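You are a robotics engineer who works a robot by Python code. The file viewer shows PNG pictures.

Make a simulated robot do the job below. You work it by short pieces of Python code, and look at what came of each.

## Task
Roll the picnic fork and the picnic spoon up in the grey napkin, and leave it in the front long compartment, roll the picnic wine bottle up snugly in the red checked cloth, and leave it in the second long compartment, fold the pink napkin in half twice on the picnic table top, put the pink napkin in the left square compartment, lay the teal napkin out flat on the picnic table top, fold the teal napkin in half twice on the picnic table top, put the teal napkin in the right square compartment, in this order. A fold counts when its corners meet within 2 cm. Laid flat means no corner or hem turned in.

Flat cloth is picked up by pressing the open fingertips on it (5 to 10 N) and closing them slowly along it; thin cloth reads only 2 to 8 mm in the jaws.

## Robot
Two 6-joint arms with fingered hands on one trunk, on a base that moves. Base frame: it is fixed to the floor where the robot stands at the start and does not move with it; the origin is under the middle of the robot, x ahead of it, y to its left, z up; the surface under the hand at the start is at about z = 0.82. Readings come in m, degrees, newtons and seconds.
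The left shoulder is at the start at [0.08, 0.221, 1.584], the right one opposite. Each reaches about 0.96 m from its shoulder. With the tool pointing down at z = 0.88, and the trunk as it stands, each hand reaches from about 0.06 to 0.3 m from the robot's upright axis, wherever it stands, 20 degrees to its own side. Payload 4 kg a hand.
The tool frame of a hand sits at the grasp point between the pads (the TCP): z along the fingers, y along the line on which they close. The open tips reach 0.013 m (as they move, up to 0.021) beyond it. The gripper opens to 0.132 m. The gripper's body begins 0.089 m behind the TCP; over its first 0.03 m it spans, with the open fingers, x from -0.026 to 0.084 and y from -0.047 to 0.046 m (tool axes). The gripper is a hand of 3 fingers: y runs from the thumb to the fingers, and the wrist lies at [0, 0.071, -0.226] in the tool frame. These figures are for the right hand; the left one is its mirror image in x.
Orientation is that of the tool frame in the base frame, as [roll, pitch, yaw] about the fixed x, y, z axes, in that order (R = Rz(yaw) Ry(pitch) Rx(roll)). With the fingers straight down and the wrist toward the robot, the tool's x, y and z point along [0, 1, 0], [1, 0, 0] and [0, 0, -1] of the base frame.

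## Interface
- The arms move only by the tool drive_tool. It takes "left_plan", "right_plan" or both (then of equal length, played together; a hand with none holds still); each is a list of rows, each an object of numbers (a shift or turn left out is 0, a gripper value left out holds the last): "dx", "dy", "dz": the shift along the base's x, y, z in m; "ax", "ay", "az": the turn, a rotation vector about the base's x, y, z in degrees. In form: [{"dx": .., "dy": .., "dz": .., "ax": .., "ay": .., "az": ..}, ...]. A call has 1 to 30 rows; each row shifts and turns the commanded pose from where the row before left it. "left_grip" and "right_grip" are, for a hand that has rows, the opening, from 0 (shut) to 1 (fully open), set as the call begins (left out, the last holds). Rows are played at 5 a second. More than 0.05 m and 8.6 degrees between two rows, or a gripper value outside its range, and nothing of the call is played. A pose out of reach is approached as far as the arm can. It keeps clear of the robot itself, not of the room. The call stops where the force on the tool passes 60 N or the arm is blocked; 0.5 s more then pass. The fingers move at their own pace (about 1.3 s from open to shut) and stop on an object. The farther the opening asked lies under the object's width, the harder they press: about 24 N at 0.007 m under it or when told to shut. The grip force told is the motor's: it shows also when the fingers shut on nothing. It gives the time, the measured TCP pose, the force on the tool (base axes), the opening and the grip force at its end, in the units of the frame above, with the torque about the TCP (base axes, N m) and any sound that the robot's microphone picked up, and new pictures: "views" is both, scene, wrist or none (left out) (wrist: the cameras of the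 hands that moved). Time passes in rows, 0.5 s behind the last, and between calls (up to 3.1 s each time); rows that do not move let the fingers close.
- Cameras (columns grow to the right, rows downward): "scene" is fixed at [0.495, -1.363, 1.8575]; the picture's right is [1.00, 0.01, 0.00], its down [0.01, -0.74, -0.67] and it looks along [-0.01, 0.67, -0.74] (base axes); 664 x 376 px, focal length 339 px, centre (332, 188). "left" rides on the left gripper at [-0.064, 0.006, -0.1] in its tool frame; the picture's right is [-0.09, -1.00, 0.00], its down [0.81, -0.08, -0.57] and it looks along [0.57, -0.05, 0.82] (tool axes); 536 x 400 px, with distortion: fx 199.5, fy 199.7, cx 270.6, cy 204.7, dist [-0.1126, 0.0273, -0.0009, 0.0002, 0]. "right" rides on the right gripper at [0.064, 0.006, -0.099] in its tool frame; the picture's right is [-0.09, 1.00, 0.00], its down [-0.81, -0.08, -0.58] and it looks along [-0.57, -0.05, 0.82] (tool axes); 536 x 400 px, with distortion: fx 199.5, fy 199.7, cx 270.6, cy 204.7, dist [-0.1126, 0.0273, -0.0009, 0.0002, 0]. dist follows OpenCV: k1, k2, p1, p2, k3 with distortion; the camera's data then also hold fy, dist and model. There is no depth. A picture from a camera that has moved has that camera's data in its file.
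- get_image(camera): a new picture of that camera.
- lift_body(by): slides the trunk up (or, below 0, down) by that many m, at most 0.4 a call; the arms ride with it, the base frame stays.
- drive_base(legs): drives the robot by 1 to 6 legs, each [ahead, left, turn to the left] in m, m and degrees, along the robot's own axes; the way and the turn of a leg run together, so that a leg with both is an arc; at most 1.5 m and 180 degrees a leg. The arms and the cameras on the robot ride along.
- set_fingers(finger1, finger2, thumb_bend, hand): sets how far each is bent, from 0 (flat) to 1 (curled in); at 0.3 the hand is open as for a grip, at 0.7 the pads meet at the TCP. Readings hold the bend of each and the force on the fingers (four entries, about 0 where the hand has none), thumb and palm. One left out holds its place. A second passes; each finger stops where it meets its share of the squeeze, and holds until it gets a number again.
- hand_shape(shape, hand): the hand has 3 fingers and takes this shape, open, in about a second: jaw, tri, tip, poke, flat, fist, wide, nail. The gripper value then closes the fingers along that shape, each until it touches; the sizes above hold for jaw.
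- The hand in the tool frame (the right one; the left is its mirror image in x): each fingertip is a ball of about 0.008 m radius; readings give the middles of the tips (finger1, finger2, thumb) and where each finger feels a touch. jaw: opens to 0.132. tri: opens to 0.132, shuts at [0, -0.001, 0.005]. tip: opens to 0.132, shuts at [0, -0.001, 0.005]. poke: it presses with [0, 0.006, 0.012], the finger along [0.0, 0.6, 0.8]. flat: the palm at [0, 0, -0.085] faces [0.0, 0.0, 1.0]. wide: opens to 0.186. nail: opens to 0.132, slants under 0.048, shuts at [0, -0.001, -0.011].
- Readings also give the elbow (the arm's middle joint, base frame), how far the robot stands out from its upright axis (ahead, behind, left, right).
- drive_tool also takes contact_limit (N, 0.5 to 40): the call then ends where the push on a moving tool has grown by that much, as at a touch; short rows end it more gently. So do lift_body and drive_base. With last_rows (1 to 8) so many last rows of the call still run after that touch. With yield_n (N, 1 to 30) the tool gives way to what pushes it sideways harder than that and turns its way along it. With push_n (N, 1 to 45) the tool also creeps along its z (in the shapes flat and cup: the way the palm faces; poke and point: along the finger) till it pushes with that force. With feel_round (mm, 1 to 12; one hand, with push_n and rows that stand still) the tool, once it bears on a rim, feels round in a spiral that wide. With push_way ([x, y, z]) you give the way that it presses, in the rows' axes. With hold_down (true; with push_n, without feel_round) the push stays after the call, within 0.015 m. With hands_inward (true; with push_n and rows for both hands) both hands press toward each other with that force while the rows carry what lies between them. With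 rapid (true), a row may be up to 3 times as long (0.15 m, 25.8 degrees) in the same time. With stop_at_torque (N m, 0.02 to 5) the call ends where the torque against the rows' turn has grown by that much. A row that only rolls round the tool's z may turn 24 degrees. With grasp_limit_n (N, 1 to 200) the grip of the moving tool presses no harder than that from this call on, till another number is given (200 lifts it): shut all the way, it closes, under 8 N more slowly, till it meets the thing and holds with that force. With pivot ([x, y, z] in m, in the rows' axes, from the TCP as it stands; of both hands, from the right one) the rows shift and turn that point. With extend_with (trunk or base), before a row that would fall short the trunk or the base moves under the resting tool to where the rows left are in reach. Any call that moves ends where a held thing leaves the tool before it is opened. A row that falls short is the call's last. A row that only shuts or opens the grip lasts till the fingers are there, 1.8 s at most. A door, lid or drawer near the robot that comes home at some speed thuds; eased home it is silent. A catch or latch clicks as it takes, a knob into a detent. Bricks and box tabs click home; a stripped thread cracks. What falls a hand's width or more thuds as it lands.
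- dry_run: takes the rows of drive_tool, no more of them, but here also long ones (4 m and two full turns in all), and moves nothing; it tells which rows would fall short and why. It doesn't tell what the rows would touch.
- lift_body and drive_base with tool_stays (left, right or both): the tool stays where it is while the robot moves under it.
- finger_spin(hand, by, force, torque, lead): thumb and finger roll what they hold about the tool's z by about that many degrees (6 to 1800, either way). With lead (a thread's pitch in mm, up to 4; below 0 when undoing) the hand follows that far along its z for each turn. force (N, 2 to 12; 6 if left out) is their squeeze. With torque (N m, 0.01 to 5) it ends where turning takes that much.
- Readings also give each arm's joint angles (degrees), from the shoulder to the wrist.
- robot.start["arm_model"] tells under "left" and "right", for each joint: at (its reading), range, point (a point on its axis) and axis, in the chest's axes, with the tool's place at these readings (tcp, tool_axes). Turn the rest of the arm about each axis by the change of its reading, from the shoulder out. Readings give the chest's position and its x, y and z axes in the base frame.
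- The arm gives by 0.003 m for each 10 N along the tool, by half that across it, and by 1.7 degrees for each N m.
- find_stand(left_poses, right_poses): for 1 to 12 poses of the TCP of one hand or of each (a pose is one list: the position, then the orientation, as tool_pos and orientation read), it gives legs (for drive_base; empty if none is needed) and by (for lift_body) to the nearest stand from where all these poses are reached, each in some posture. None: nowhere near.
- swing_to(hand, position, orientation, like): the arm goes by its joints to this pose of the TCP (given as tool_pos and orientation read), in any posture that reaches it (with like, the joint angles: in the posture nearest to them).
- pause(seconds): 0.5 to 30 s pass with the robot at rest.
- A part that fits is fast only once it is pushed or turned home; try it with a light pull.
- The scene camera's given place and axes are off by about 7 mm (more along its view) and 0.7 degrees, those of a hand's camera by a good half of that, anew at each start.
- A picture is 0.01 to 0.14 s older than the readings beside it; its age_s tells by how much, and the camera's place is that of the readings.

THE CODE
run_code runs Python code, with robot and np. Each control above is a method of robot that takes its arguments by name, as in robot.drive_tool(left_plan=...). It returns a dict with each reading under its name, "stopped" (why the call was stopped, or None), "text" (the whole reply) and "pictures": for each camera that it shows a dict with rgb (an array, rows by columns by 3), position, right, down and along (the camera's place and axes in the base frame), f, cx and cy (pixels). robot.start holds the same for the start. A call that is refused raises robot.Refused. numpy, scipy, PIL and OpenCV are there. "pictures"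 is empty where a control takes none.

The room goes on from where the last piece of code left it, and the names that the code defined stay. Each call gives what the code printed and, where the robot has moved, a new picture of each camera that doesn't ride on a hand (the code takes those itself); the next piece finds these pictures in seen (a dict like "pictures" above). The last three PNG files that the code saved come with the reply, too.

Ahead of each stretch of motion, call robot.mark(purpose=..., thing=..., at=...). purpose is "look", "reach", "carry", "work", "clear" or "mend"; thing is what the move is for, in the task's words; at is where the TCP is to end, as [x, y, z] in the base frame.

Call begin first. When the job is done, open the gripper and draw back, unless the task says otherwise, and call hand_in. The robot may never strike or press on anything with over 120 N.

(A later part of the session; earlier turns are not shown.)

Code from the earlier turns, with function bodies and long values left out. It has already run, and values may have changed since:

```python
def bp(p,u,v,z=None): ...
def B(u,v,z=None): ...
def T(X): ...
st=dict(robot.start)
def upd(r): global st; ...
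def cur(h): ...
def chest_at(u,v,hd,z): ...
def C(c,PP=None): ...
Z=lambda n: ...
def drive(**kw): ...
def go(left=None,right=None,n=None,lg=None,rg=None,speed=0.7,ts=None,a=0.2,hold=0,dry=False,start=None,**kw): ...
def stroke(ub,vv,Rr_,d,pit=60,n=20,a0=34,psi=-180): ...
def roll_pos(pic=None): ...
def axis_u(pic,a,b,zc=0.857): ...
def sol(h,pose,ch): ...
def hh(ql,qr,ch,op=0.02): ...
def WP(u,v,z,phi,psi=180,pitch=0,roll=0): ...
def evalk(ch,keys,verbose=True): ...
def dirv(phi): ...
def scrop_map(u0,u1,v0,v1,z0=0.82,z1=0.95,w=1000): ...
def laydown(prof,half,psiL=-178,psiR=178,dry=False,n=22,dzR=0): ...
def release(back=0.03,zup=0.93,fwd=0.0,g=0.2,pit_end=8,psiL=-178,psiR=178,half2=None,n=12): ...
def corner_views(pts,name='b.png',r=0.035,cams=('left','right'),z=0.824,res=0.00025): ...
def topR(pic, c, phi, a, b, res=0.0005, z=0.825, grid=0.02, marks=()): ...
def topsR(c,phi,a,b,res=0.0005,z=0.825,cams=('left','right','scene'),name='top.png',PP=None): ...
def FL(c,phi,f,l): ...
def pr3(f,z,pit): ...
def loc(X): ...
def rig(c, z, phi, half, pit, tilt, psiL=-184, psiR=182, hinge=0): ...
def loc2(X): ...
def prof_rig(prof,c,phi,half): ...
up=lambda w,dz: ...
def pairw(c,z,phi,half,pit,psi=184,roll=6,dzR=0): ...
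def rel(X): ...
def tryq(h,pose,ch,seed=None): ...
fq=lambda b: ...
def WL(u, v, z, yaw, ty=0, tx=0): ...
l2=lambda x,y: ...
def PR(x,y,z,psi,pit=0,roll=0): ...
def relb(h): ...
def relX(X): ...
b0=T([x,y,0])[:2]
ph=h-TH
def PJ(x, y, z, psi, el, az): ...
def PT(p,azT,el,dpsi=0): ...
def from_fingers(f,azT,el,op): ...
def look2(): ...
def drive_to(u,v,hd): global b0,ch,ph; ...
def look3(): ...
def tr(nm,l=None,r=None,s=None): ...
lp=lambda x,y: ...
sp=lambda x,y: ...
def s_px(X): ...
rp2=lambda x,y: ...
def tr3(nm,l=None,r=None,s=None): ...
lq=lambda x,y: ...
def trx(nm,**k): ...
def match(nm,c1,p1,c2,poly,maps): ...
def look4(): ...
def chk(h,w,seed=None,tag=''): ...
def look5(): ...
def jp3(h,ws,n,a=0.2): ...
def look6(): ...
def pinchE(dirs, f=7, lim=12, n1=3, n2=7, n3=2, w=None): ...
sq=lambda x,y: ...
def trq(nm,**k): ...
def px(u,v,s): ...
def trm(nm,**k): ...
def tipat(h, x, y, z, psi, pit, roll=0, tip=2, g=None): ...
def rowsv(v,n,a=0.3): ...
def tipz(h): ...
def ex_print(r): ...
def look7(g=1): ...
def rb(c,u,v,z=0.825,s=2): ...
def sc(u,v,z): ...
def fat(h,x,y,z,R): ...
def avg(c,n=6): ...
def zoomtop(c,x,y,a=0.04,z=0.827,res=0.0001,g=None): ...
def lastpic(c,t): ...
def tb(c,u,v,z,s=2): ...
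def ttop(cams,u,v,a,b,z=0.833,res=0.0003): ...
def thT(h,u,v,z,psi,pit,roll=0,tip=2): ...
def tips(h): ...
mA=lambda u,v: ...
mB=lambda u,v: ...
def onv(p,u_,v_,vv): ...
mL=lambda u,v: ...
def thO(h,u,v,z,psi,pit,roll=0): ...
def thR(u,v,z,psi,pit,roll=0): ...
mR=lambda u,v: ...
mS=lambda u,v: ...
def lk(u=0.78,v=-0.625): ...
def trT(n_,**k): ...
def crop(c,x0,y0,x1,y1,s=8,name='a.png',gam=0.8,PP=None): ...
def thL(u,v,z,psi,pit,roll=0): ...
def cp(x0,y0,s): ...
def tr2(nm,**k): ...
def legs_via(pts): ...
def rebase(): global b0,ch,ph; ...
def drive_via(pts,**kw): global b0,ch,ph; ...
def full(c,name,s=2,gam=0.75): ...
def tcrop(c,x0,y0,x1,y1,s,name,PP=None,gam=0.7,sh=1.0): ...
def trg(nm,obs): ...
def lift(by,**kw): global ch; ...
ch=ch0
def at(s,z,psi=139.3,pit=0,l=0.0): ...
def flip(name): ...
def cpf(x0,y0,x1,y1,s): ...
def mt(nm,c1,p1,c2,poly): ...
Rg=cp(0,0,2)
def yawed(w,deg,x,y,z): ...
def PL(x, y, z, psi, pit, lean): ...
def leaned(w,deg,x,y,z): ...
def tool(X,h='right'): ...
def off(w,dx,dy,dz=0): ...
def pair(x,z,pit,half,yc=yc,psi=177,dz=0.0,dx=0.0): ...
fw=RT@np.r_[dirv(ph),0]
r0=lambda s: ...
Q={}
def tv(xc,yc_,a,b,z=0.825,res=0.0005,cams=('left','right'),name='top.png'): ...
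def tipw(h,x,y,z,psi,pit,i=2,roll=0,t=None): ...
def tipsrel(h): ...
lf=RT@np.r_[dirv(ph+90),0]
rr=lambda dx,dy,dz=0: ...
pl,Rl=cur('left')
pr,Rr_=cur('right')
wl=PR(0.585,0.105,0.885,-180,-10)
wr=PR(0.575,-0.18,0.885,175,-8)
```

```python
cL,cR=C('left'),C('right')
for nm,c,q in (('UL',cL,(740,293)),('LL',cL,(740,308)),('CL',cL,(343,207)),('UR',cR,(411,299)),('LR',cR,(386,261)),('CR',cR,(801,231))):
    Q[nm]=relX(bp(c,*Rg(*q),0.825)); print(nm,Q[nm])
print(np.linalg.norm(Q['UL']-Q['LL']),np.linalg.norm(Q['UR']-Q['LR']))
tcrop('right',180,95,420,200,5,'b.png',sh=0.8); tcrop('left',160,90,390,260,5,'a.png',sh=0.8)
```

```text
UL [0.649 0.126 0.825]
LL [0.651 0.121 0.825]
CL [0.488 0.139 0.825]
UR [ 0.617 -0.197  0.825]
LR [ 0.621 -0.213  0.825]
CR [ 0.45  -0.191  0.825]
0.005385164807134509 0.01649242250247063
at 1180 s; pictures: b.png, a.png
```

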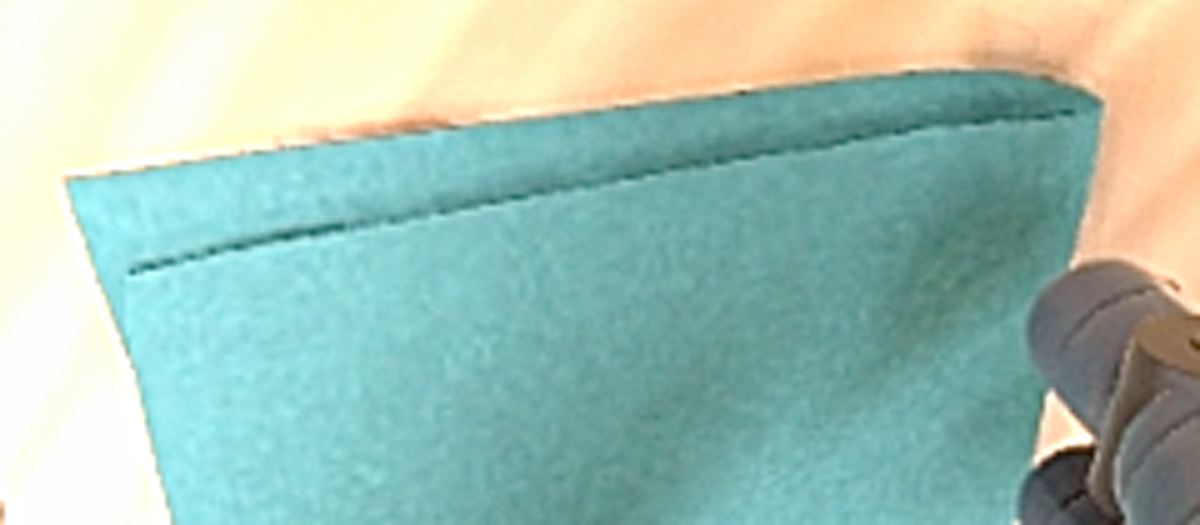

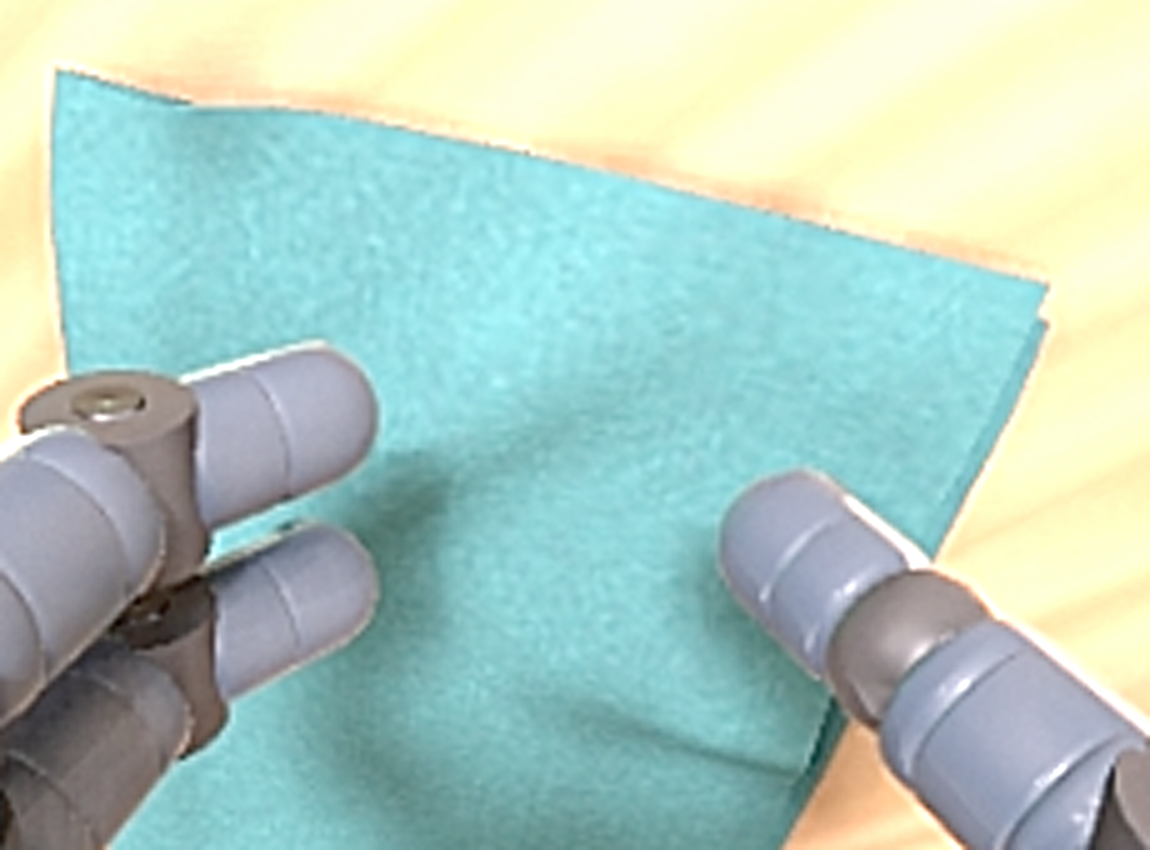

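```python
wl=PR(0.575,0.105,0.839,-186,0); wr=PR(0.547,-0.172,0.840,174,0)
robot.mark(purpose='mend',thing='teal napkin',at=wr[0].tolist())
go(left=[up(wl,0.02),wl],right=[up(wr,0.02),wr],n=6,lg=0.72,rg=0.72)
drive(left_plan=Z(3),push_n=7,hold_down=True)
drive(right_plan=Z(2)+rowsv(-lf*0.016+fw*0.001,5),push_n=3)
print(tipsrel('left'),tipsrel('right'),st['left_force'],st['right_force'])
avg('left',4); avg('right',4); full('left','a.png',2); full('right','b.png',2)
```

```text
[array([0.524, 0.124, 0.83 ]), array([0.522, 0.1  , 0.83 ]), array([0.635, 0.1  , 0.83 ])] [array([ 0.492, -0.191,  0.831]), array([ 0.495, -0.166,  0.831]), array([ 0.605, -0.19 ,  0.831])] [0.9, -1.3, 8.1] [0.2, 2.7, 3.4]
at 1185 s; pictures: scene, a.png, b.png
```

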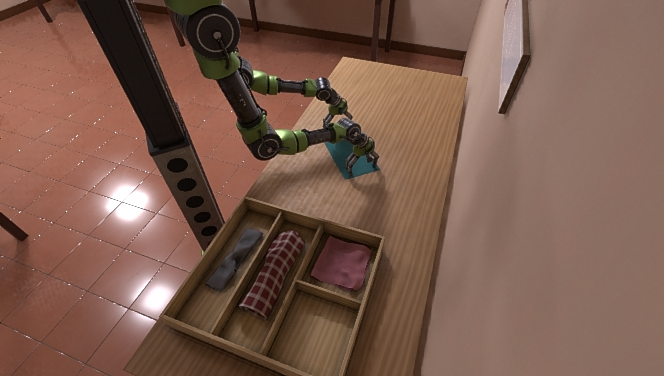

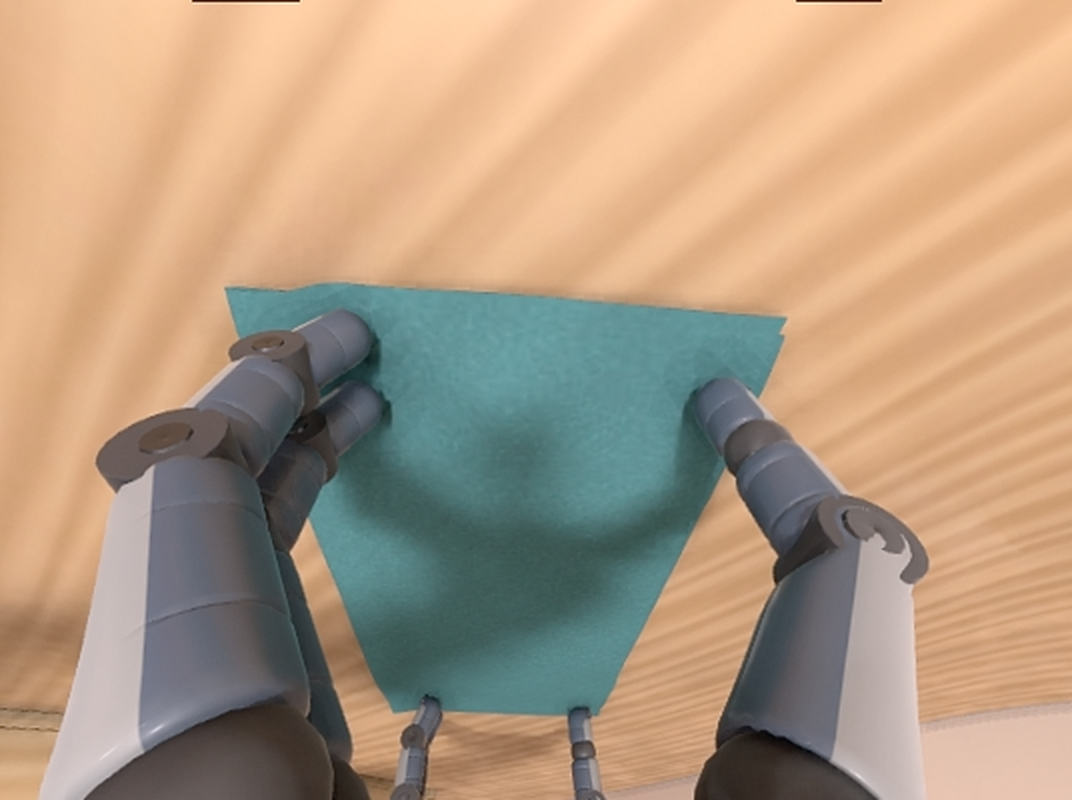

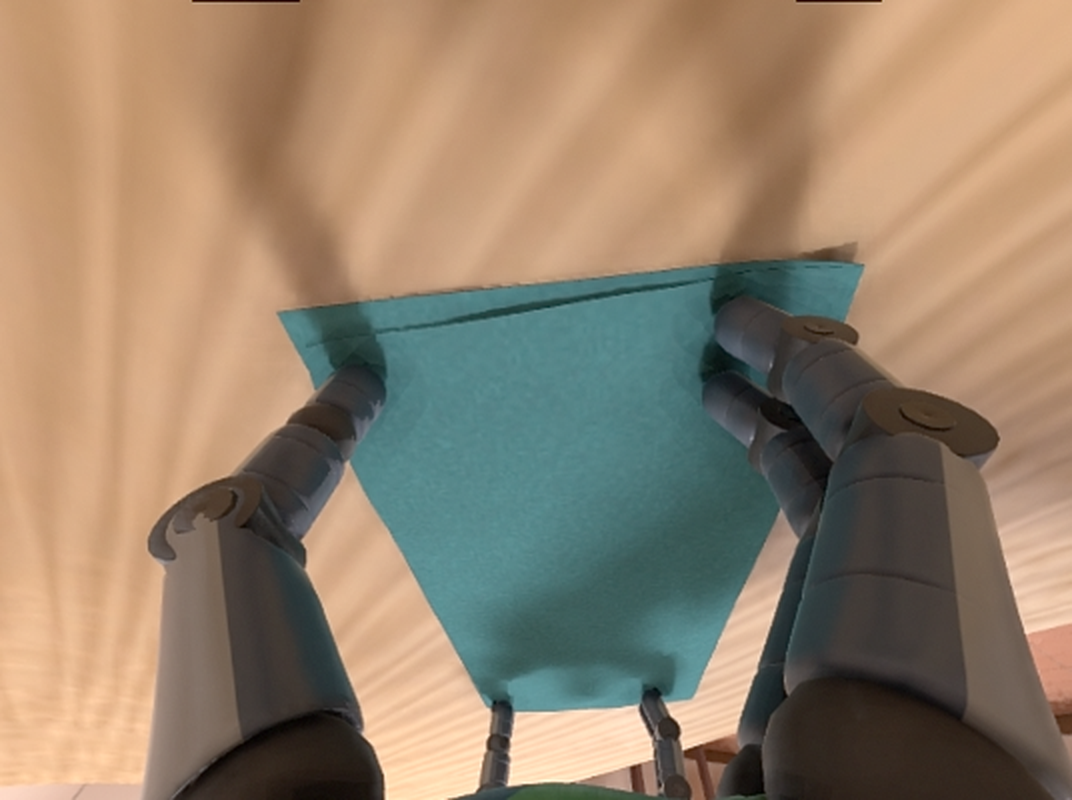

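```python
cL,cR=C('left'),C('right')
for nm,c,q in (('UL',cL,(787,318)),('LL',cL,(784,334)),('CL',cL,(225,287)),('UR',cR,(306,346)),('LR',cR,(277,312)),('CR',cR,(864,264))):
    Q[nm]=relX(bp(c,*Rg(*q),0.824)); print(nm,Q[nm])
print(np.linalg.norm(Q['UL']-Q['LL']),np.linalg.norm(Q['UR']-Q['LR']),np.linalg.norm(Q['UL']-Q['UR']),np.linalg.norm(Q['LL']-Q['LR']),np.linalg.norm(Q['CL']-Q['CR']))
```

```text
UL [0.651 0.127 0.824]
LL [0.651 0.121 0.824]
CL [0.486 0.139 0.824]
UR [ 0.621 -0.207  0.824]
LR [ 0.624 -0.22   0.824]
CR [ 0.449 -0.201  0.824]
0.006000000000000005 0.013341664064126346 0.3353445988829997 0.3420672448510672 0.34200730986340044
at 1185 s; pictures: none, as the robot has not moved
```

```python
print([ (j.get('range')) for j in robot.start['arm_model']['left']['joints']] if 'joints' in robot.start['arm_model']['left'] else robot.start['arm_model']['left'].keys())
def PW(bu,bv,hd,u,v,z,psi,pit,roll=0): return WP(u,v,z,hd,psi,pit,roll)
for bu,cz in ((-0.27,1.45),(-0.27,1.35),(-0.33,1.35),(-0.2,1.35)):
    c_=chest_at(bu,0.0,0,cz); print('base',bu,cz)
    for pit in (55,70,85):
        print('  ',pit,end=' '); evalk(c_,[(WP(0.255,0.062,0.822,0,-180,pit),WP(0.255,-0.062,0.822,0,180,pit))])
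```

```text
dict_keys(['at', 'range', 'point', 'axis', 'slides', 'tcp', 'tool_axes'])
base -0.27 1.45
   55      [-36, -9, 74, -126, -46, -47] [-36, -9, 74, -126, -46, -47] hh 0.008
   70      [-38, -3, 55, -142, -68, -31] [-37, -4, 55, -142, -68, -31] hh 0.008
   85      [-37, 16, 12, -150, -101, -16] X0.007 [-37, 15, 12, -150, -101, -16] X0.006 hh 0.012
base -0.27 1.35
   55      [-36, -15, 97, -108, -38, -70] [-36, -16, 97, -109, -38, -70] hh 0.008
   70      [-38, -13, 85, -134, -53, -46] [-37, -14, 85, -135, -53, -46] hh 0.008
   85      [-37, -8, 68, -149, -73, -33] [-37, -8, 68, -149, -73, -33] hh 0.008
base -0.33 1.35
   55      [-30, -8, 91, -111, -32, -68] [-30, -8, 91, -111, -32, -68] hh 0.008
   70      [-31, -6, 78, -140, -48, -41] [-31, -6, 78, -140, -48, -40] hh 0.008
   85      [-30, 0, 59, -154, -71, -28] [-30, 0, 60, -154, -71, -27] hh 0.008
base -0.2 1.35
   55      [-47, -23, 103, -105, -49, -72] [-47, -23, 103, -106, -49, -72] hh 0.008
   70      [-49, -21, 90, -127, -63, -53] [-49, -21, 91, -127, -62, -53] hh 0.008
   85      [-48, -15, 74, -141, -80, -41] [-48, -15, 74, -142, -80, -40] hh 0.008
at 1185 s; pictures: none, as the robot has not moved
```

```python
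cen=(Q['UL']+Q['LL']+Q['UR']+Q['LR']+2*Q['CL']+2*Q['CR'])[:2]/8; ax_=((Q['UL']+Q['LL'])/2+Q['CL']-(Q['UR']+Q['LR'])/2-Q['CR'])[:2]; a0=np.degrees(np.arctan2(ax_[1],ax_[0]))
c0=FL(b0,ph,*cen); A0=a0+ph; print(cen,a0,c0,A0)
c1=np.array([0.404,0.075]); A1=180.0
def twp(s,z):
    c=c0+(c1-c0)*s; A=A0+(A1-A0)*s; l=c+0.095*dirv(A); r=c-0.10*dirv(A)
    return WP(l[0],l[1],z,A-90,-180,0),WP(r[0],r[1],z,A-90,128,0)
evalk(ch,[twp(s,0.835) for s in (0,0.5,1)])
pl,Rl=cur('left'); pr,Rr_=cur('right'); wl,wr=twp(0,0.88)
robot.mark(purpose='reach',thing='teal napkin',at=twp(0,0.838)[1][0].tolist())
try: go(left=[(pl+[0,0,0.025],Rl),wl],right=[(pr+[0,0,0.025],Rr_),wr],n=11,rg=0.6)
except RuntimeError as e:
    print(e); go(left=[wl],right=[wr],n=9)
upd(robot.pause(seconds=1.0))
avg('left',4); avg('right',4); tv(0.552,-0.038,0.12,0.20,res=0.0006)
```

```text
[ 0.552 -0.038] 84.47786536552324 [ 0.57  -0.008] 130.17786536552325
     [-21, 12, 66, -16, -40, -156] [-19, 13, 64, -41, -71, -92] hh 0.026
     [-17, -1, 82, -30, -50, -131] [-27, 17, 58, -40, -60, -104] hh 0.026
     [-12, -10, 90, -38, -62, -111] [-36, 26, 44, -38, -46, -115] hh 0.026
at 1189 s; pictures: scene, top.png
```

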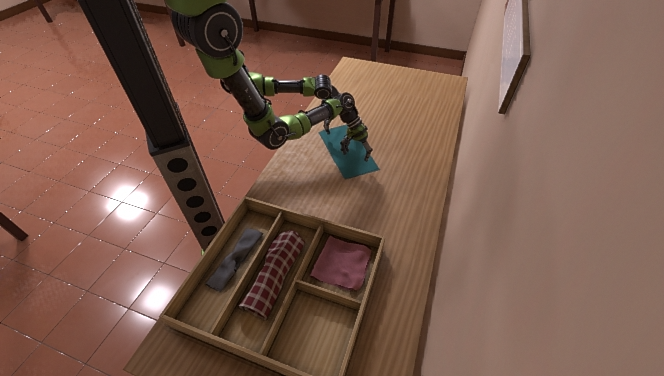

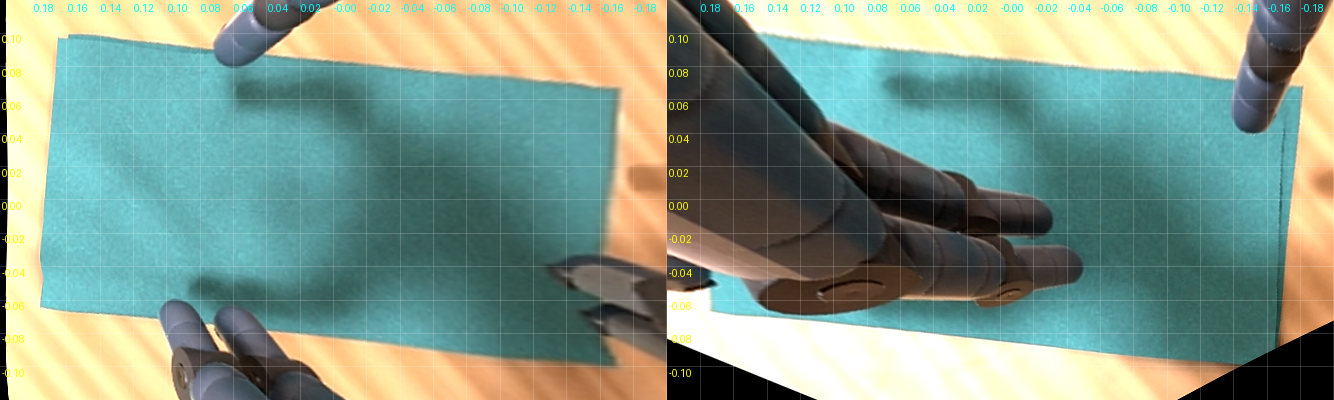

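```python
wl,wr=twp(0,0.838)
go(left=[wl],right=[wr],n=4)
drive(left_plan=Z(2),right_plan=Z(2),push_n=5)
print(relb('left'),relb('right'),st['left_force'],st['right_force'])
zl,zr=cur('left')[0][2],cur('right')[0][2]
W=[(twp(s,zl)[0],twp(s,zr)[1]) for s in np.linspace(0,1,7)[1:]]
robot.mark(purpose='work',thing='teal napkin',at=W[-1][1][0].tolist())
go(left=[w[0] for w in W],right=[w[1] for w in W],n=16,push_n=5)
print(T(cur('left')[0]),T(cur('right')[0]),st['left_force'],st['right_force'])
avg('left',4); avg('right',4); avg('scene',4); full('left','a.png',1.5); full('right','b.png',1.5); crop('scene',260,90,400,200,7,'c.png',gam=0.6)
```

```text
[0.562 0.057 0.835] [ 0.542 -0.137  0.834] [-0.1, -0.1, 3.0] [0.3, 1.0, 4.4]
[0.31  0.074 0.834] [0.503 0.075 0.835] [1.6, -0.1, 6.9] [0.1, -0.5, 3.4]
at 1195 s; pictures: scene, a.png, b.png, c.png
```

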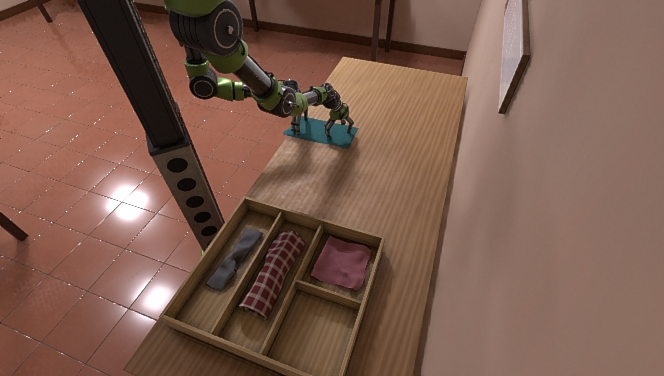

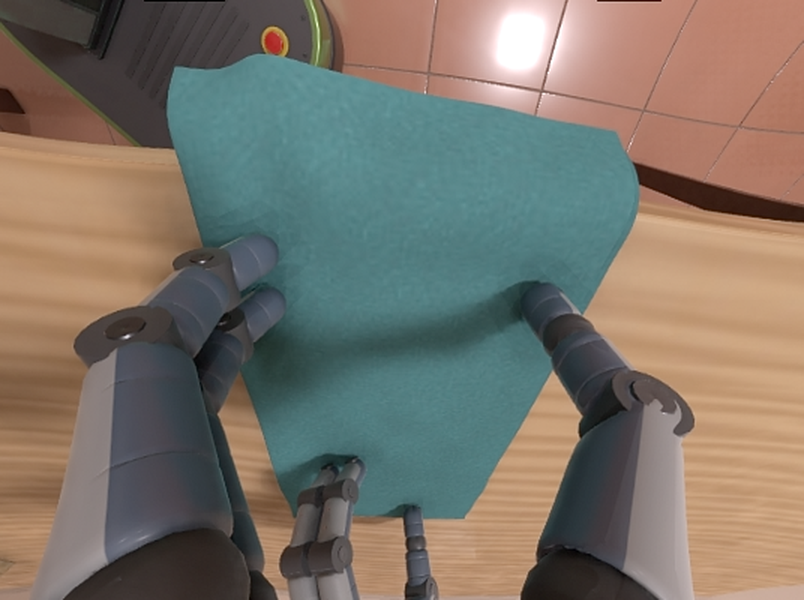

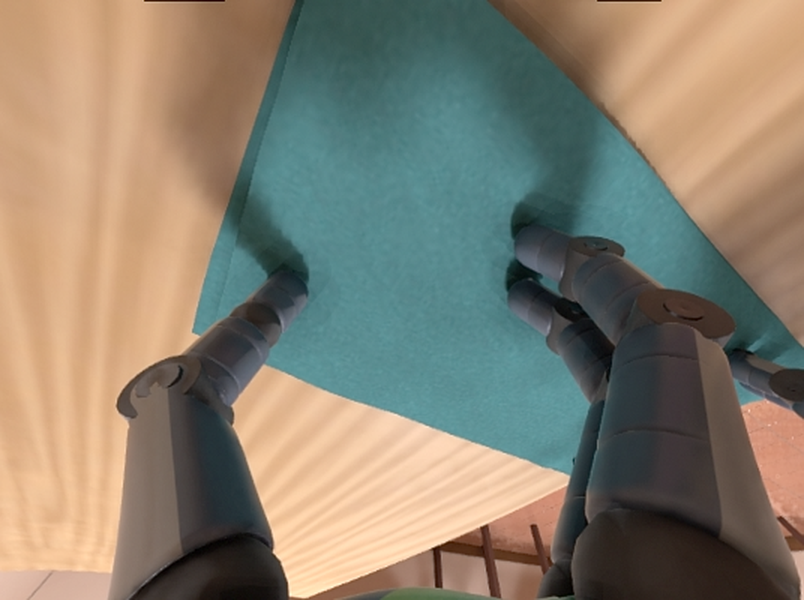

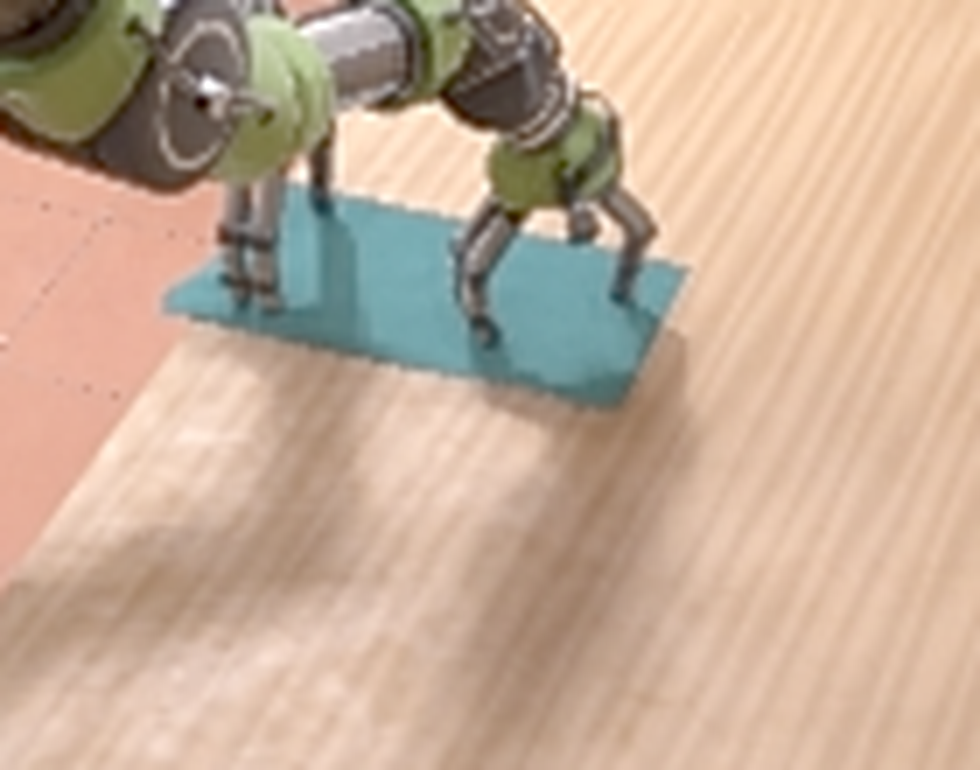

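```python
print('leg on floor',T(bp(C('scene'),24,238,0.0)))
pl,Rl=cur('left'); pr,Rr_=cur('right')
wl,wr=PR(0.40,0.08,1.04,-180,48),PR(0.40,-0.08,1.04,180,48)
print(evalk(ch,[(wl,wr)]))
Lw=[(pl+[0,0,0.04],Rl),PR(0.42,0.165,0.95,-155,20),wl]; Rw=[(pr+[0,0,0.04],Rr_),PR(0.51,-0.04,0.96,176,20),wr]
evalk(ch,list(zip(Lw,Rw)))
robot.mark(purpose='reach',thing='teal napkin',at=B(0.2,0.0,0.88).tolist())
go(left=Lw,right=Rw,n=15,lg=0.4,rg=0.4)
drive_via([(-0.22,0.075,0)])
lift(-0.15)
print(T(cur('left')[0]),T(cur('right')[0]))
avg('left',6); avg('right',6); avg('scene',6); full('left','a.png',2); full('right','b.png',2); crop('scene',250,90,390,200,7,'c.png',gam=0.6)
```

```text
leg on floor [-1.425 -0.641  0.   ]
     [-54, -32, 119, -89, -54, -88] [-53, -32, 119, -89, -53, -88] hh 0.044
True
     [-12, -11, 98, -35, -67, -115] [-36, 23, 56, -33, -53, -122] hh 0.025
     [-23, -25, 115, -47, -51, -111] [-33, -6, 102, -42, -49, -128] hh 0.074
     [-54, -32, 119, -89, -54, -88] [-53, -32, 119, -89, -53, -88] hh 0.044
base [-0.21   0.073] -1.4
[0.191 0.146 0.889] [ 0.187 -0.018  0.888]
at 1204 s; pictures: scene, a.png, b.png, c.png
```

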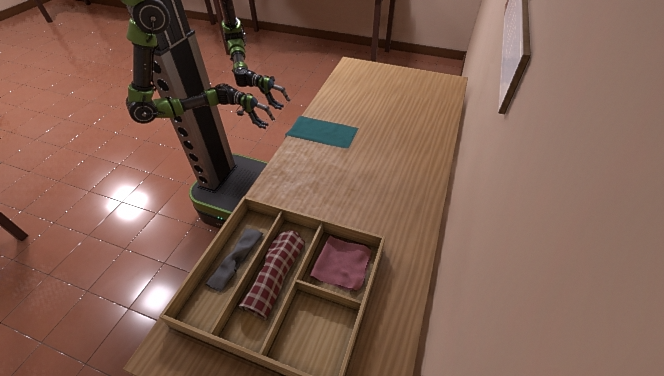

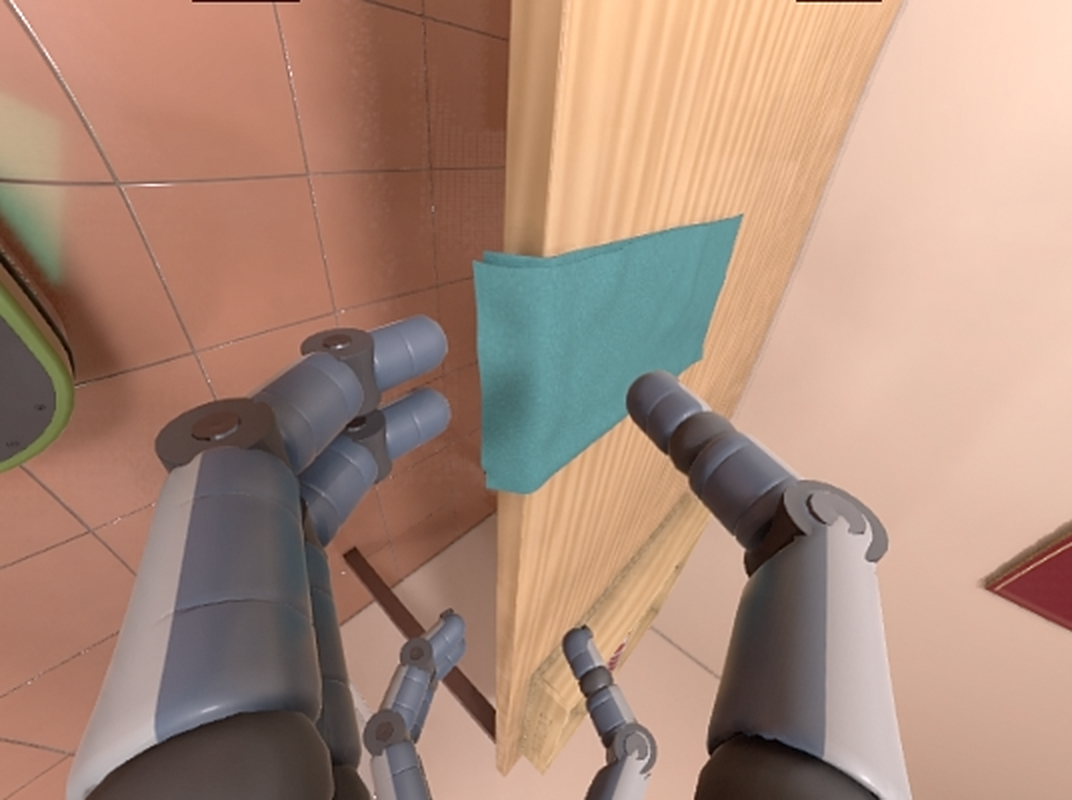

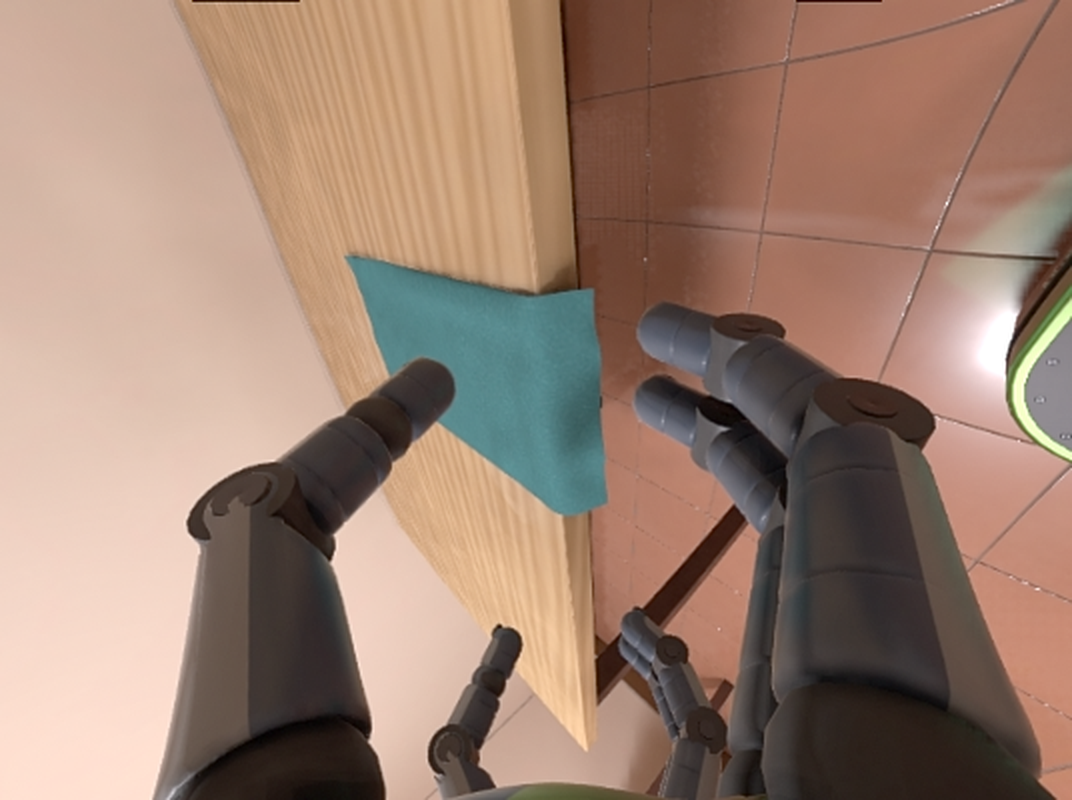

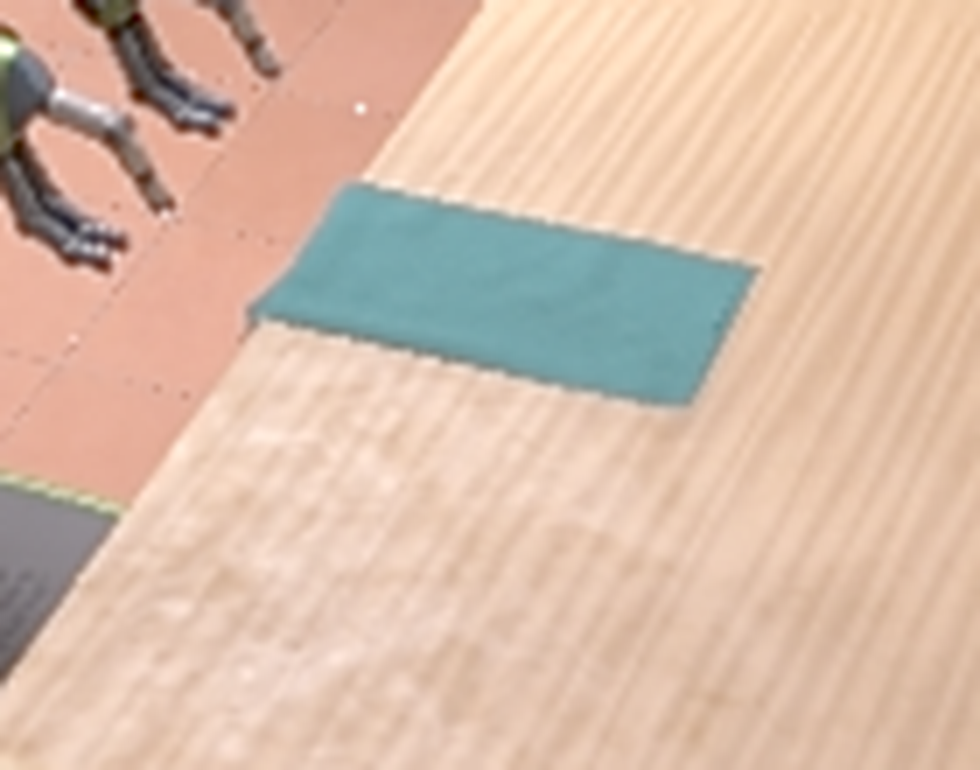

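```python
cL,cR,cS=C('left'),C('right'),C('scene'); Sl=cp(250,90,7)
trg('UL',[(cL,*Rg(473,262)),(cR,*Rg(607,502))]); trg('CR',[(cL,*Rg(487,488)),(cR,*Rg(594,289))]); trg('CR',[(cS,*Sl(248,328)),(cR,*Rg(594,289))])
trg('farL',[(cL,*Rg(743,214)),(cS,*Sl(762,268))]); trg('farR',[(cR,*Rg(345,256)),(cS,*Sl(690,405))])
print('edge L',[np.round(T(bp(cL,*Rg(*q),0.821)),3) for q in ((545,250),(550,150),(523,520))],'R',[np.round(T(bp(cR,*Rg(*q),0.821)),3) for q in ((535,285),(527,180),(567,540))])
e=[Rg(607,502),Rg(603,450),Rg(600,400),Rg(598,350),Rg(594,289)]
for q in ((476,300),(480,350),(482,400),(483,450)): mt('edge',cL,Rg(*q),cR,e)
tcrop('left',220,110,310,260,7,'a.png',sh=0.7); tcrop('right',250,130,320,270,7,'b.png',sh=0.7)
```

```text
UL [0.249 0.155 0.792] rel [0.457 0.094 0.792] [0.001 0.001]
CR [ 0.254 -0.009  0.795] rel [ 0.466 -0.071  0.795] [0. 0.]
CR [ 0.254 -0.004  0.802] rel [ 0.466 -0.066  0.802] [0.008 0.008]
farL [0.576 0.164 0.821] rel [0.784 0.11  0.821] [0.001 0.001]
farR [ 0.577 -0.004  0.831] rel [ 0.789 -0.058  0.831] [0.003 0.003]
edge L [array([0.269, 0.165, 0.821]), array([0.267, 0.208, 0.821]), array([ 0.266, -0.034,  0.821])] R [array([ 0.271, -0.016,  0.821]), array([ 0.268, -0.066,  0.821]), array([0.269, 0.191, 0.821])]
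edge T [0.241 0.14  0.803] rel [0.449 0.079 0.803] 0.0004 s 0.0
edge T [0.243 0.112 0.803] rel [0.452 0.05  0.803] 0.0 s 0.58
edge T [0.238 0.085 0.809] rel [0.448 0.023 0.809] 0.0 s 1.01
edge T [0.228 0.061 0.821] rel [ 0.438 -0.001  0.821] 0.0 s 1.31
at 1204 s; pictures: a.png, b.png
```

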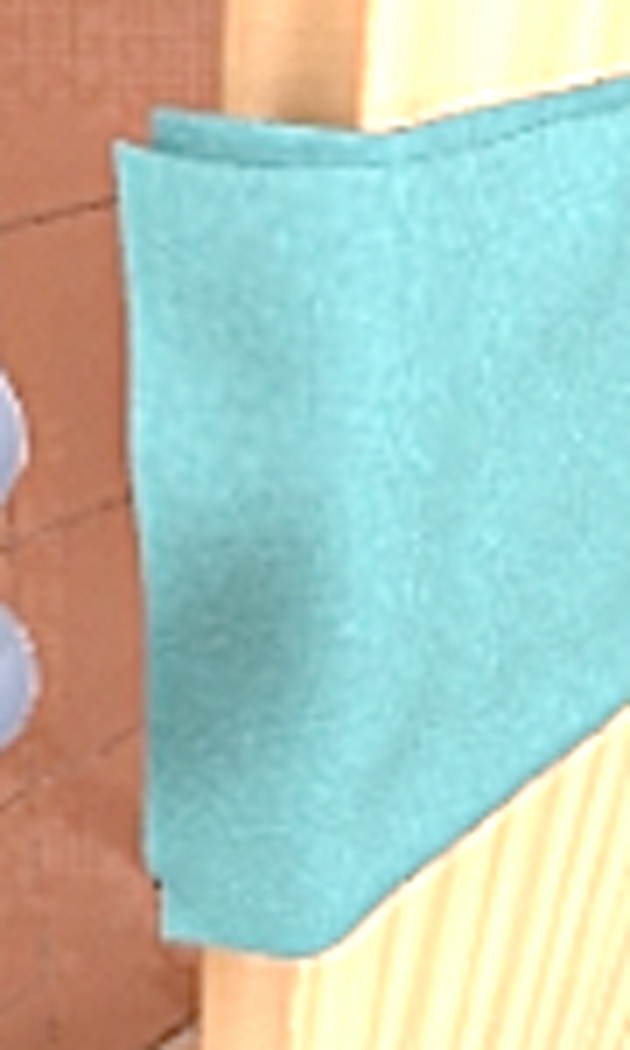

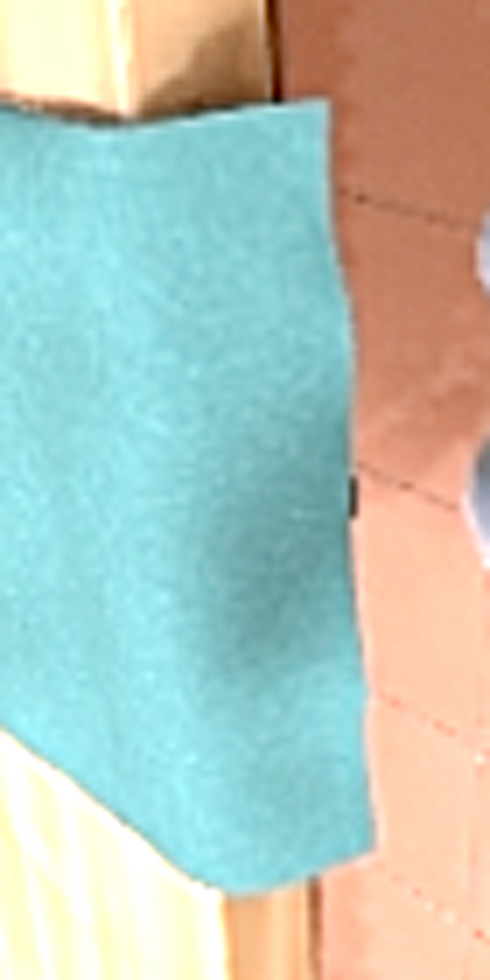

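```python
def onu(c,q,u):
    a=T(np.array(c['position'])); b=T(bp(c,*q,0.5)); s=(u-a[0])/(b[0]-a[0]); return np.round(a+s*(b-a),3)
print('underside',onu(cL,Rg(500,230),0.269),onu(cR,Rg(576,250),0.269))
def fpose(u,v,z,phi,psi,pit,g=0.4):
    p,R=WP(u,v,z,phi,psi,pit); return (p-R@np.array([0,0.008+0.066*g,0.005]),R)
vL,vR=0.136,0.012
def fpair(u,z,pit=72,g=0.4): return fpose(u,vL,z,-4,-180,pit,g),fpose(u,vR,z,4,180,pit,g)
W=[fpair(0.205,0.795,65),fpair(0.232,0.777),fpair(0.259,0.777)]
evalk(ch,W+[fpair(0.25,0.812)])
robot.mark(purpose='reach',thing='teal napkin',at=W[-1][1][0].tolist())
go(left=[w[0] for w in W],right=[w[1] for w in W],n=11)
print(tips('left'),tips('right'),st['left_force'],st['right_force'])
avg('left',4); avg('right',4); tcrop('left',170,100,390,300,5,'a.png',sh=0.5); tcrop('right',150,100,370,300,5,'b.png',sh=0.5)
```

```text
underside [0.269 0.168 0.789] [ 0.269 -0.028  0.791]
     [-52, -25, 93, -123, -61, -53] [-53, -24, 92, -124, -59, -53] hh 0.039
     [-47, -20, 80, -135, -67, -41] [-48, -18, 79, -136, -65, -41] hh 0.040
     [-41, -17, 78, -139, -63, -38] [-43, -16, 77, -140, -62, -37] hh 0.040
     [-43, -21, 88, -136, -60, -44] [-45, -20, 87, -137, -59, -43] hh 0.040
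[array([0.257, 0.148, 0.778]), array([0.255, 0.125, 0.778]), array([0.277, 0.135, 0.843])] [array([0.26 , 0.001, 0.776]), array([0.258, 0.025, 0.776]), array([0.28 , 0.014, 0.843])] [-0.7, 0.4, 0.8] [0.8, 0.4, -0.2]
at 1207 s; pictures: scene, a.png, b.png
```

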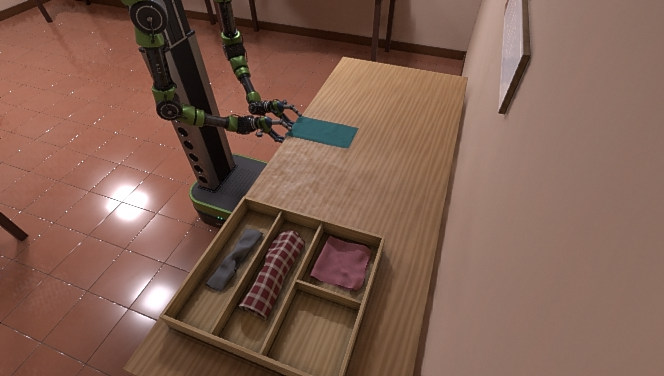

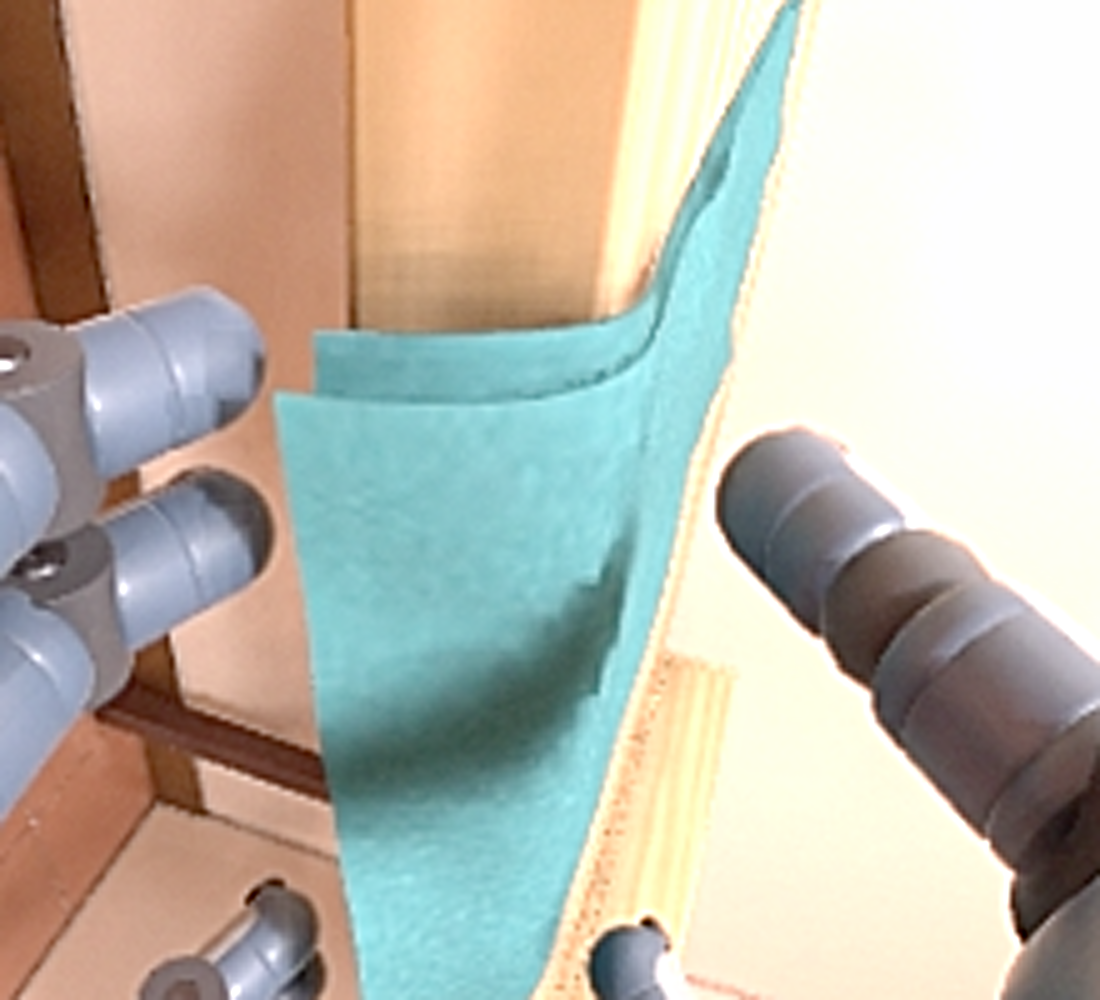

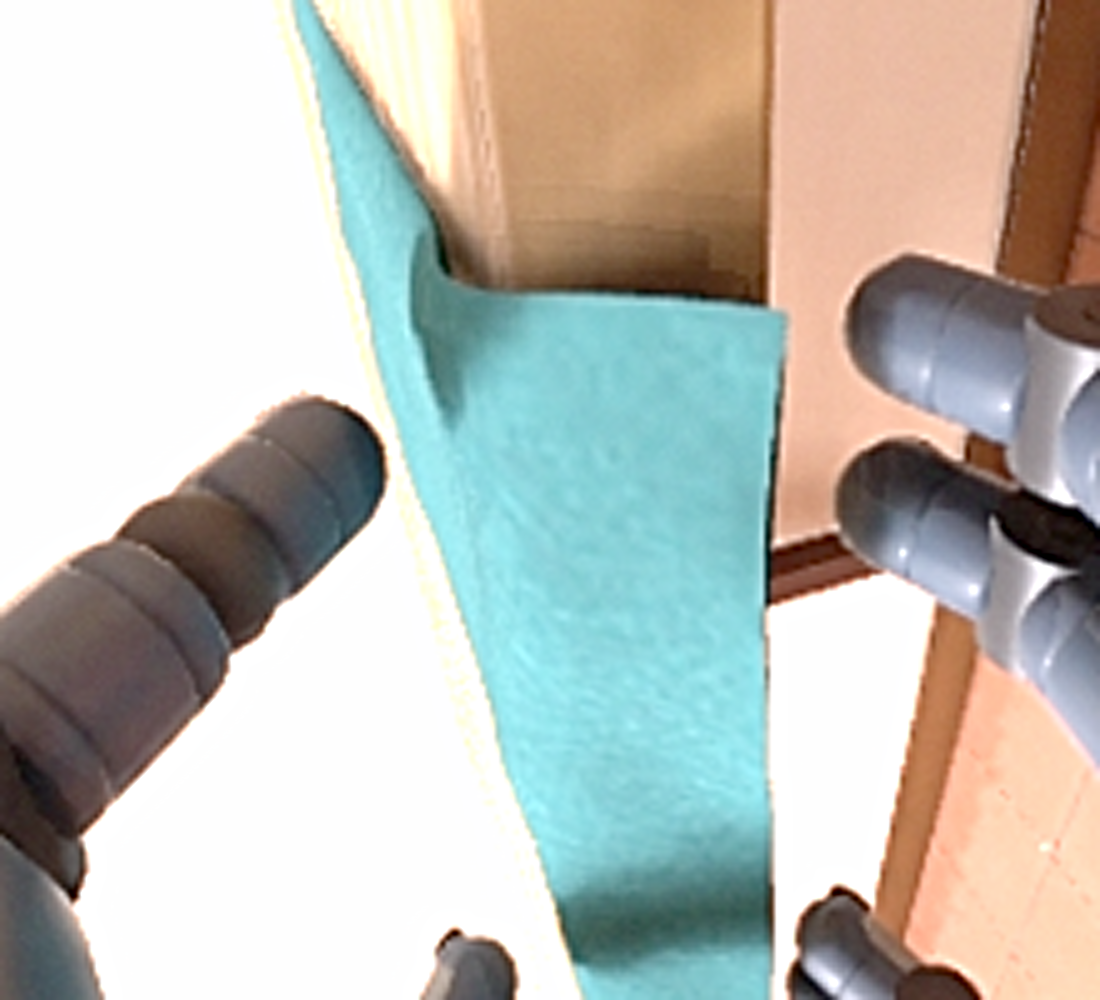

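```python
import inspect
for c in('left','right','scene'):avg(c,4)
full('left','l.png',2);full('right','r.png',2);full('scene','s.png',2)
print(tips('left'),tips('right'))
```

```text
[array([0.257, 0.148, 0.778]), array([0.255, 0.125, 0.778]), array([0.277, 0.135, 0.843])] [array([0.26 , 0.001, 0.776]), array([0.258, 0.025, 0.776]), array([0.28 , 0.014, 0.843])]
at 1207 s; pictures: l.png, r.png, s.png
```

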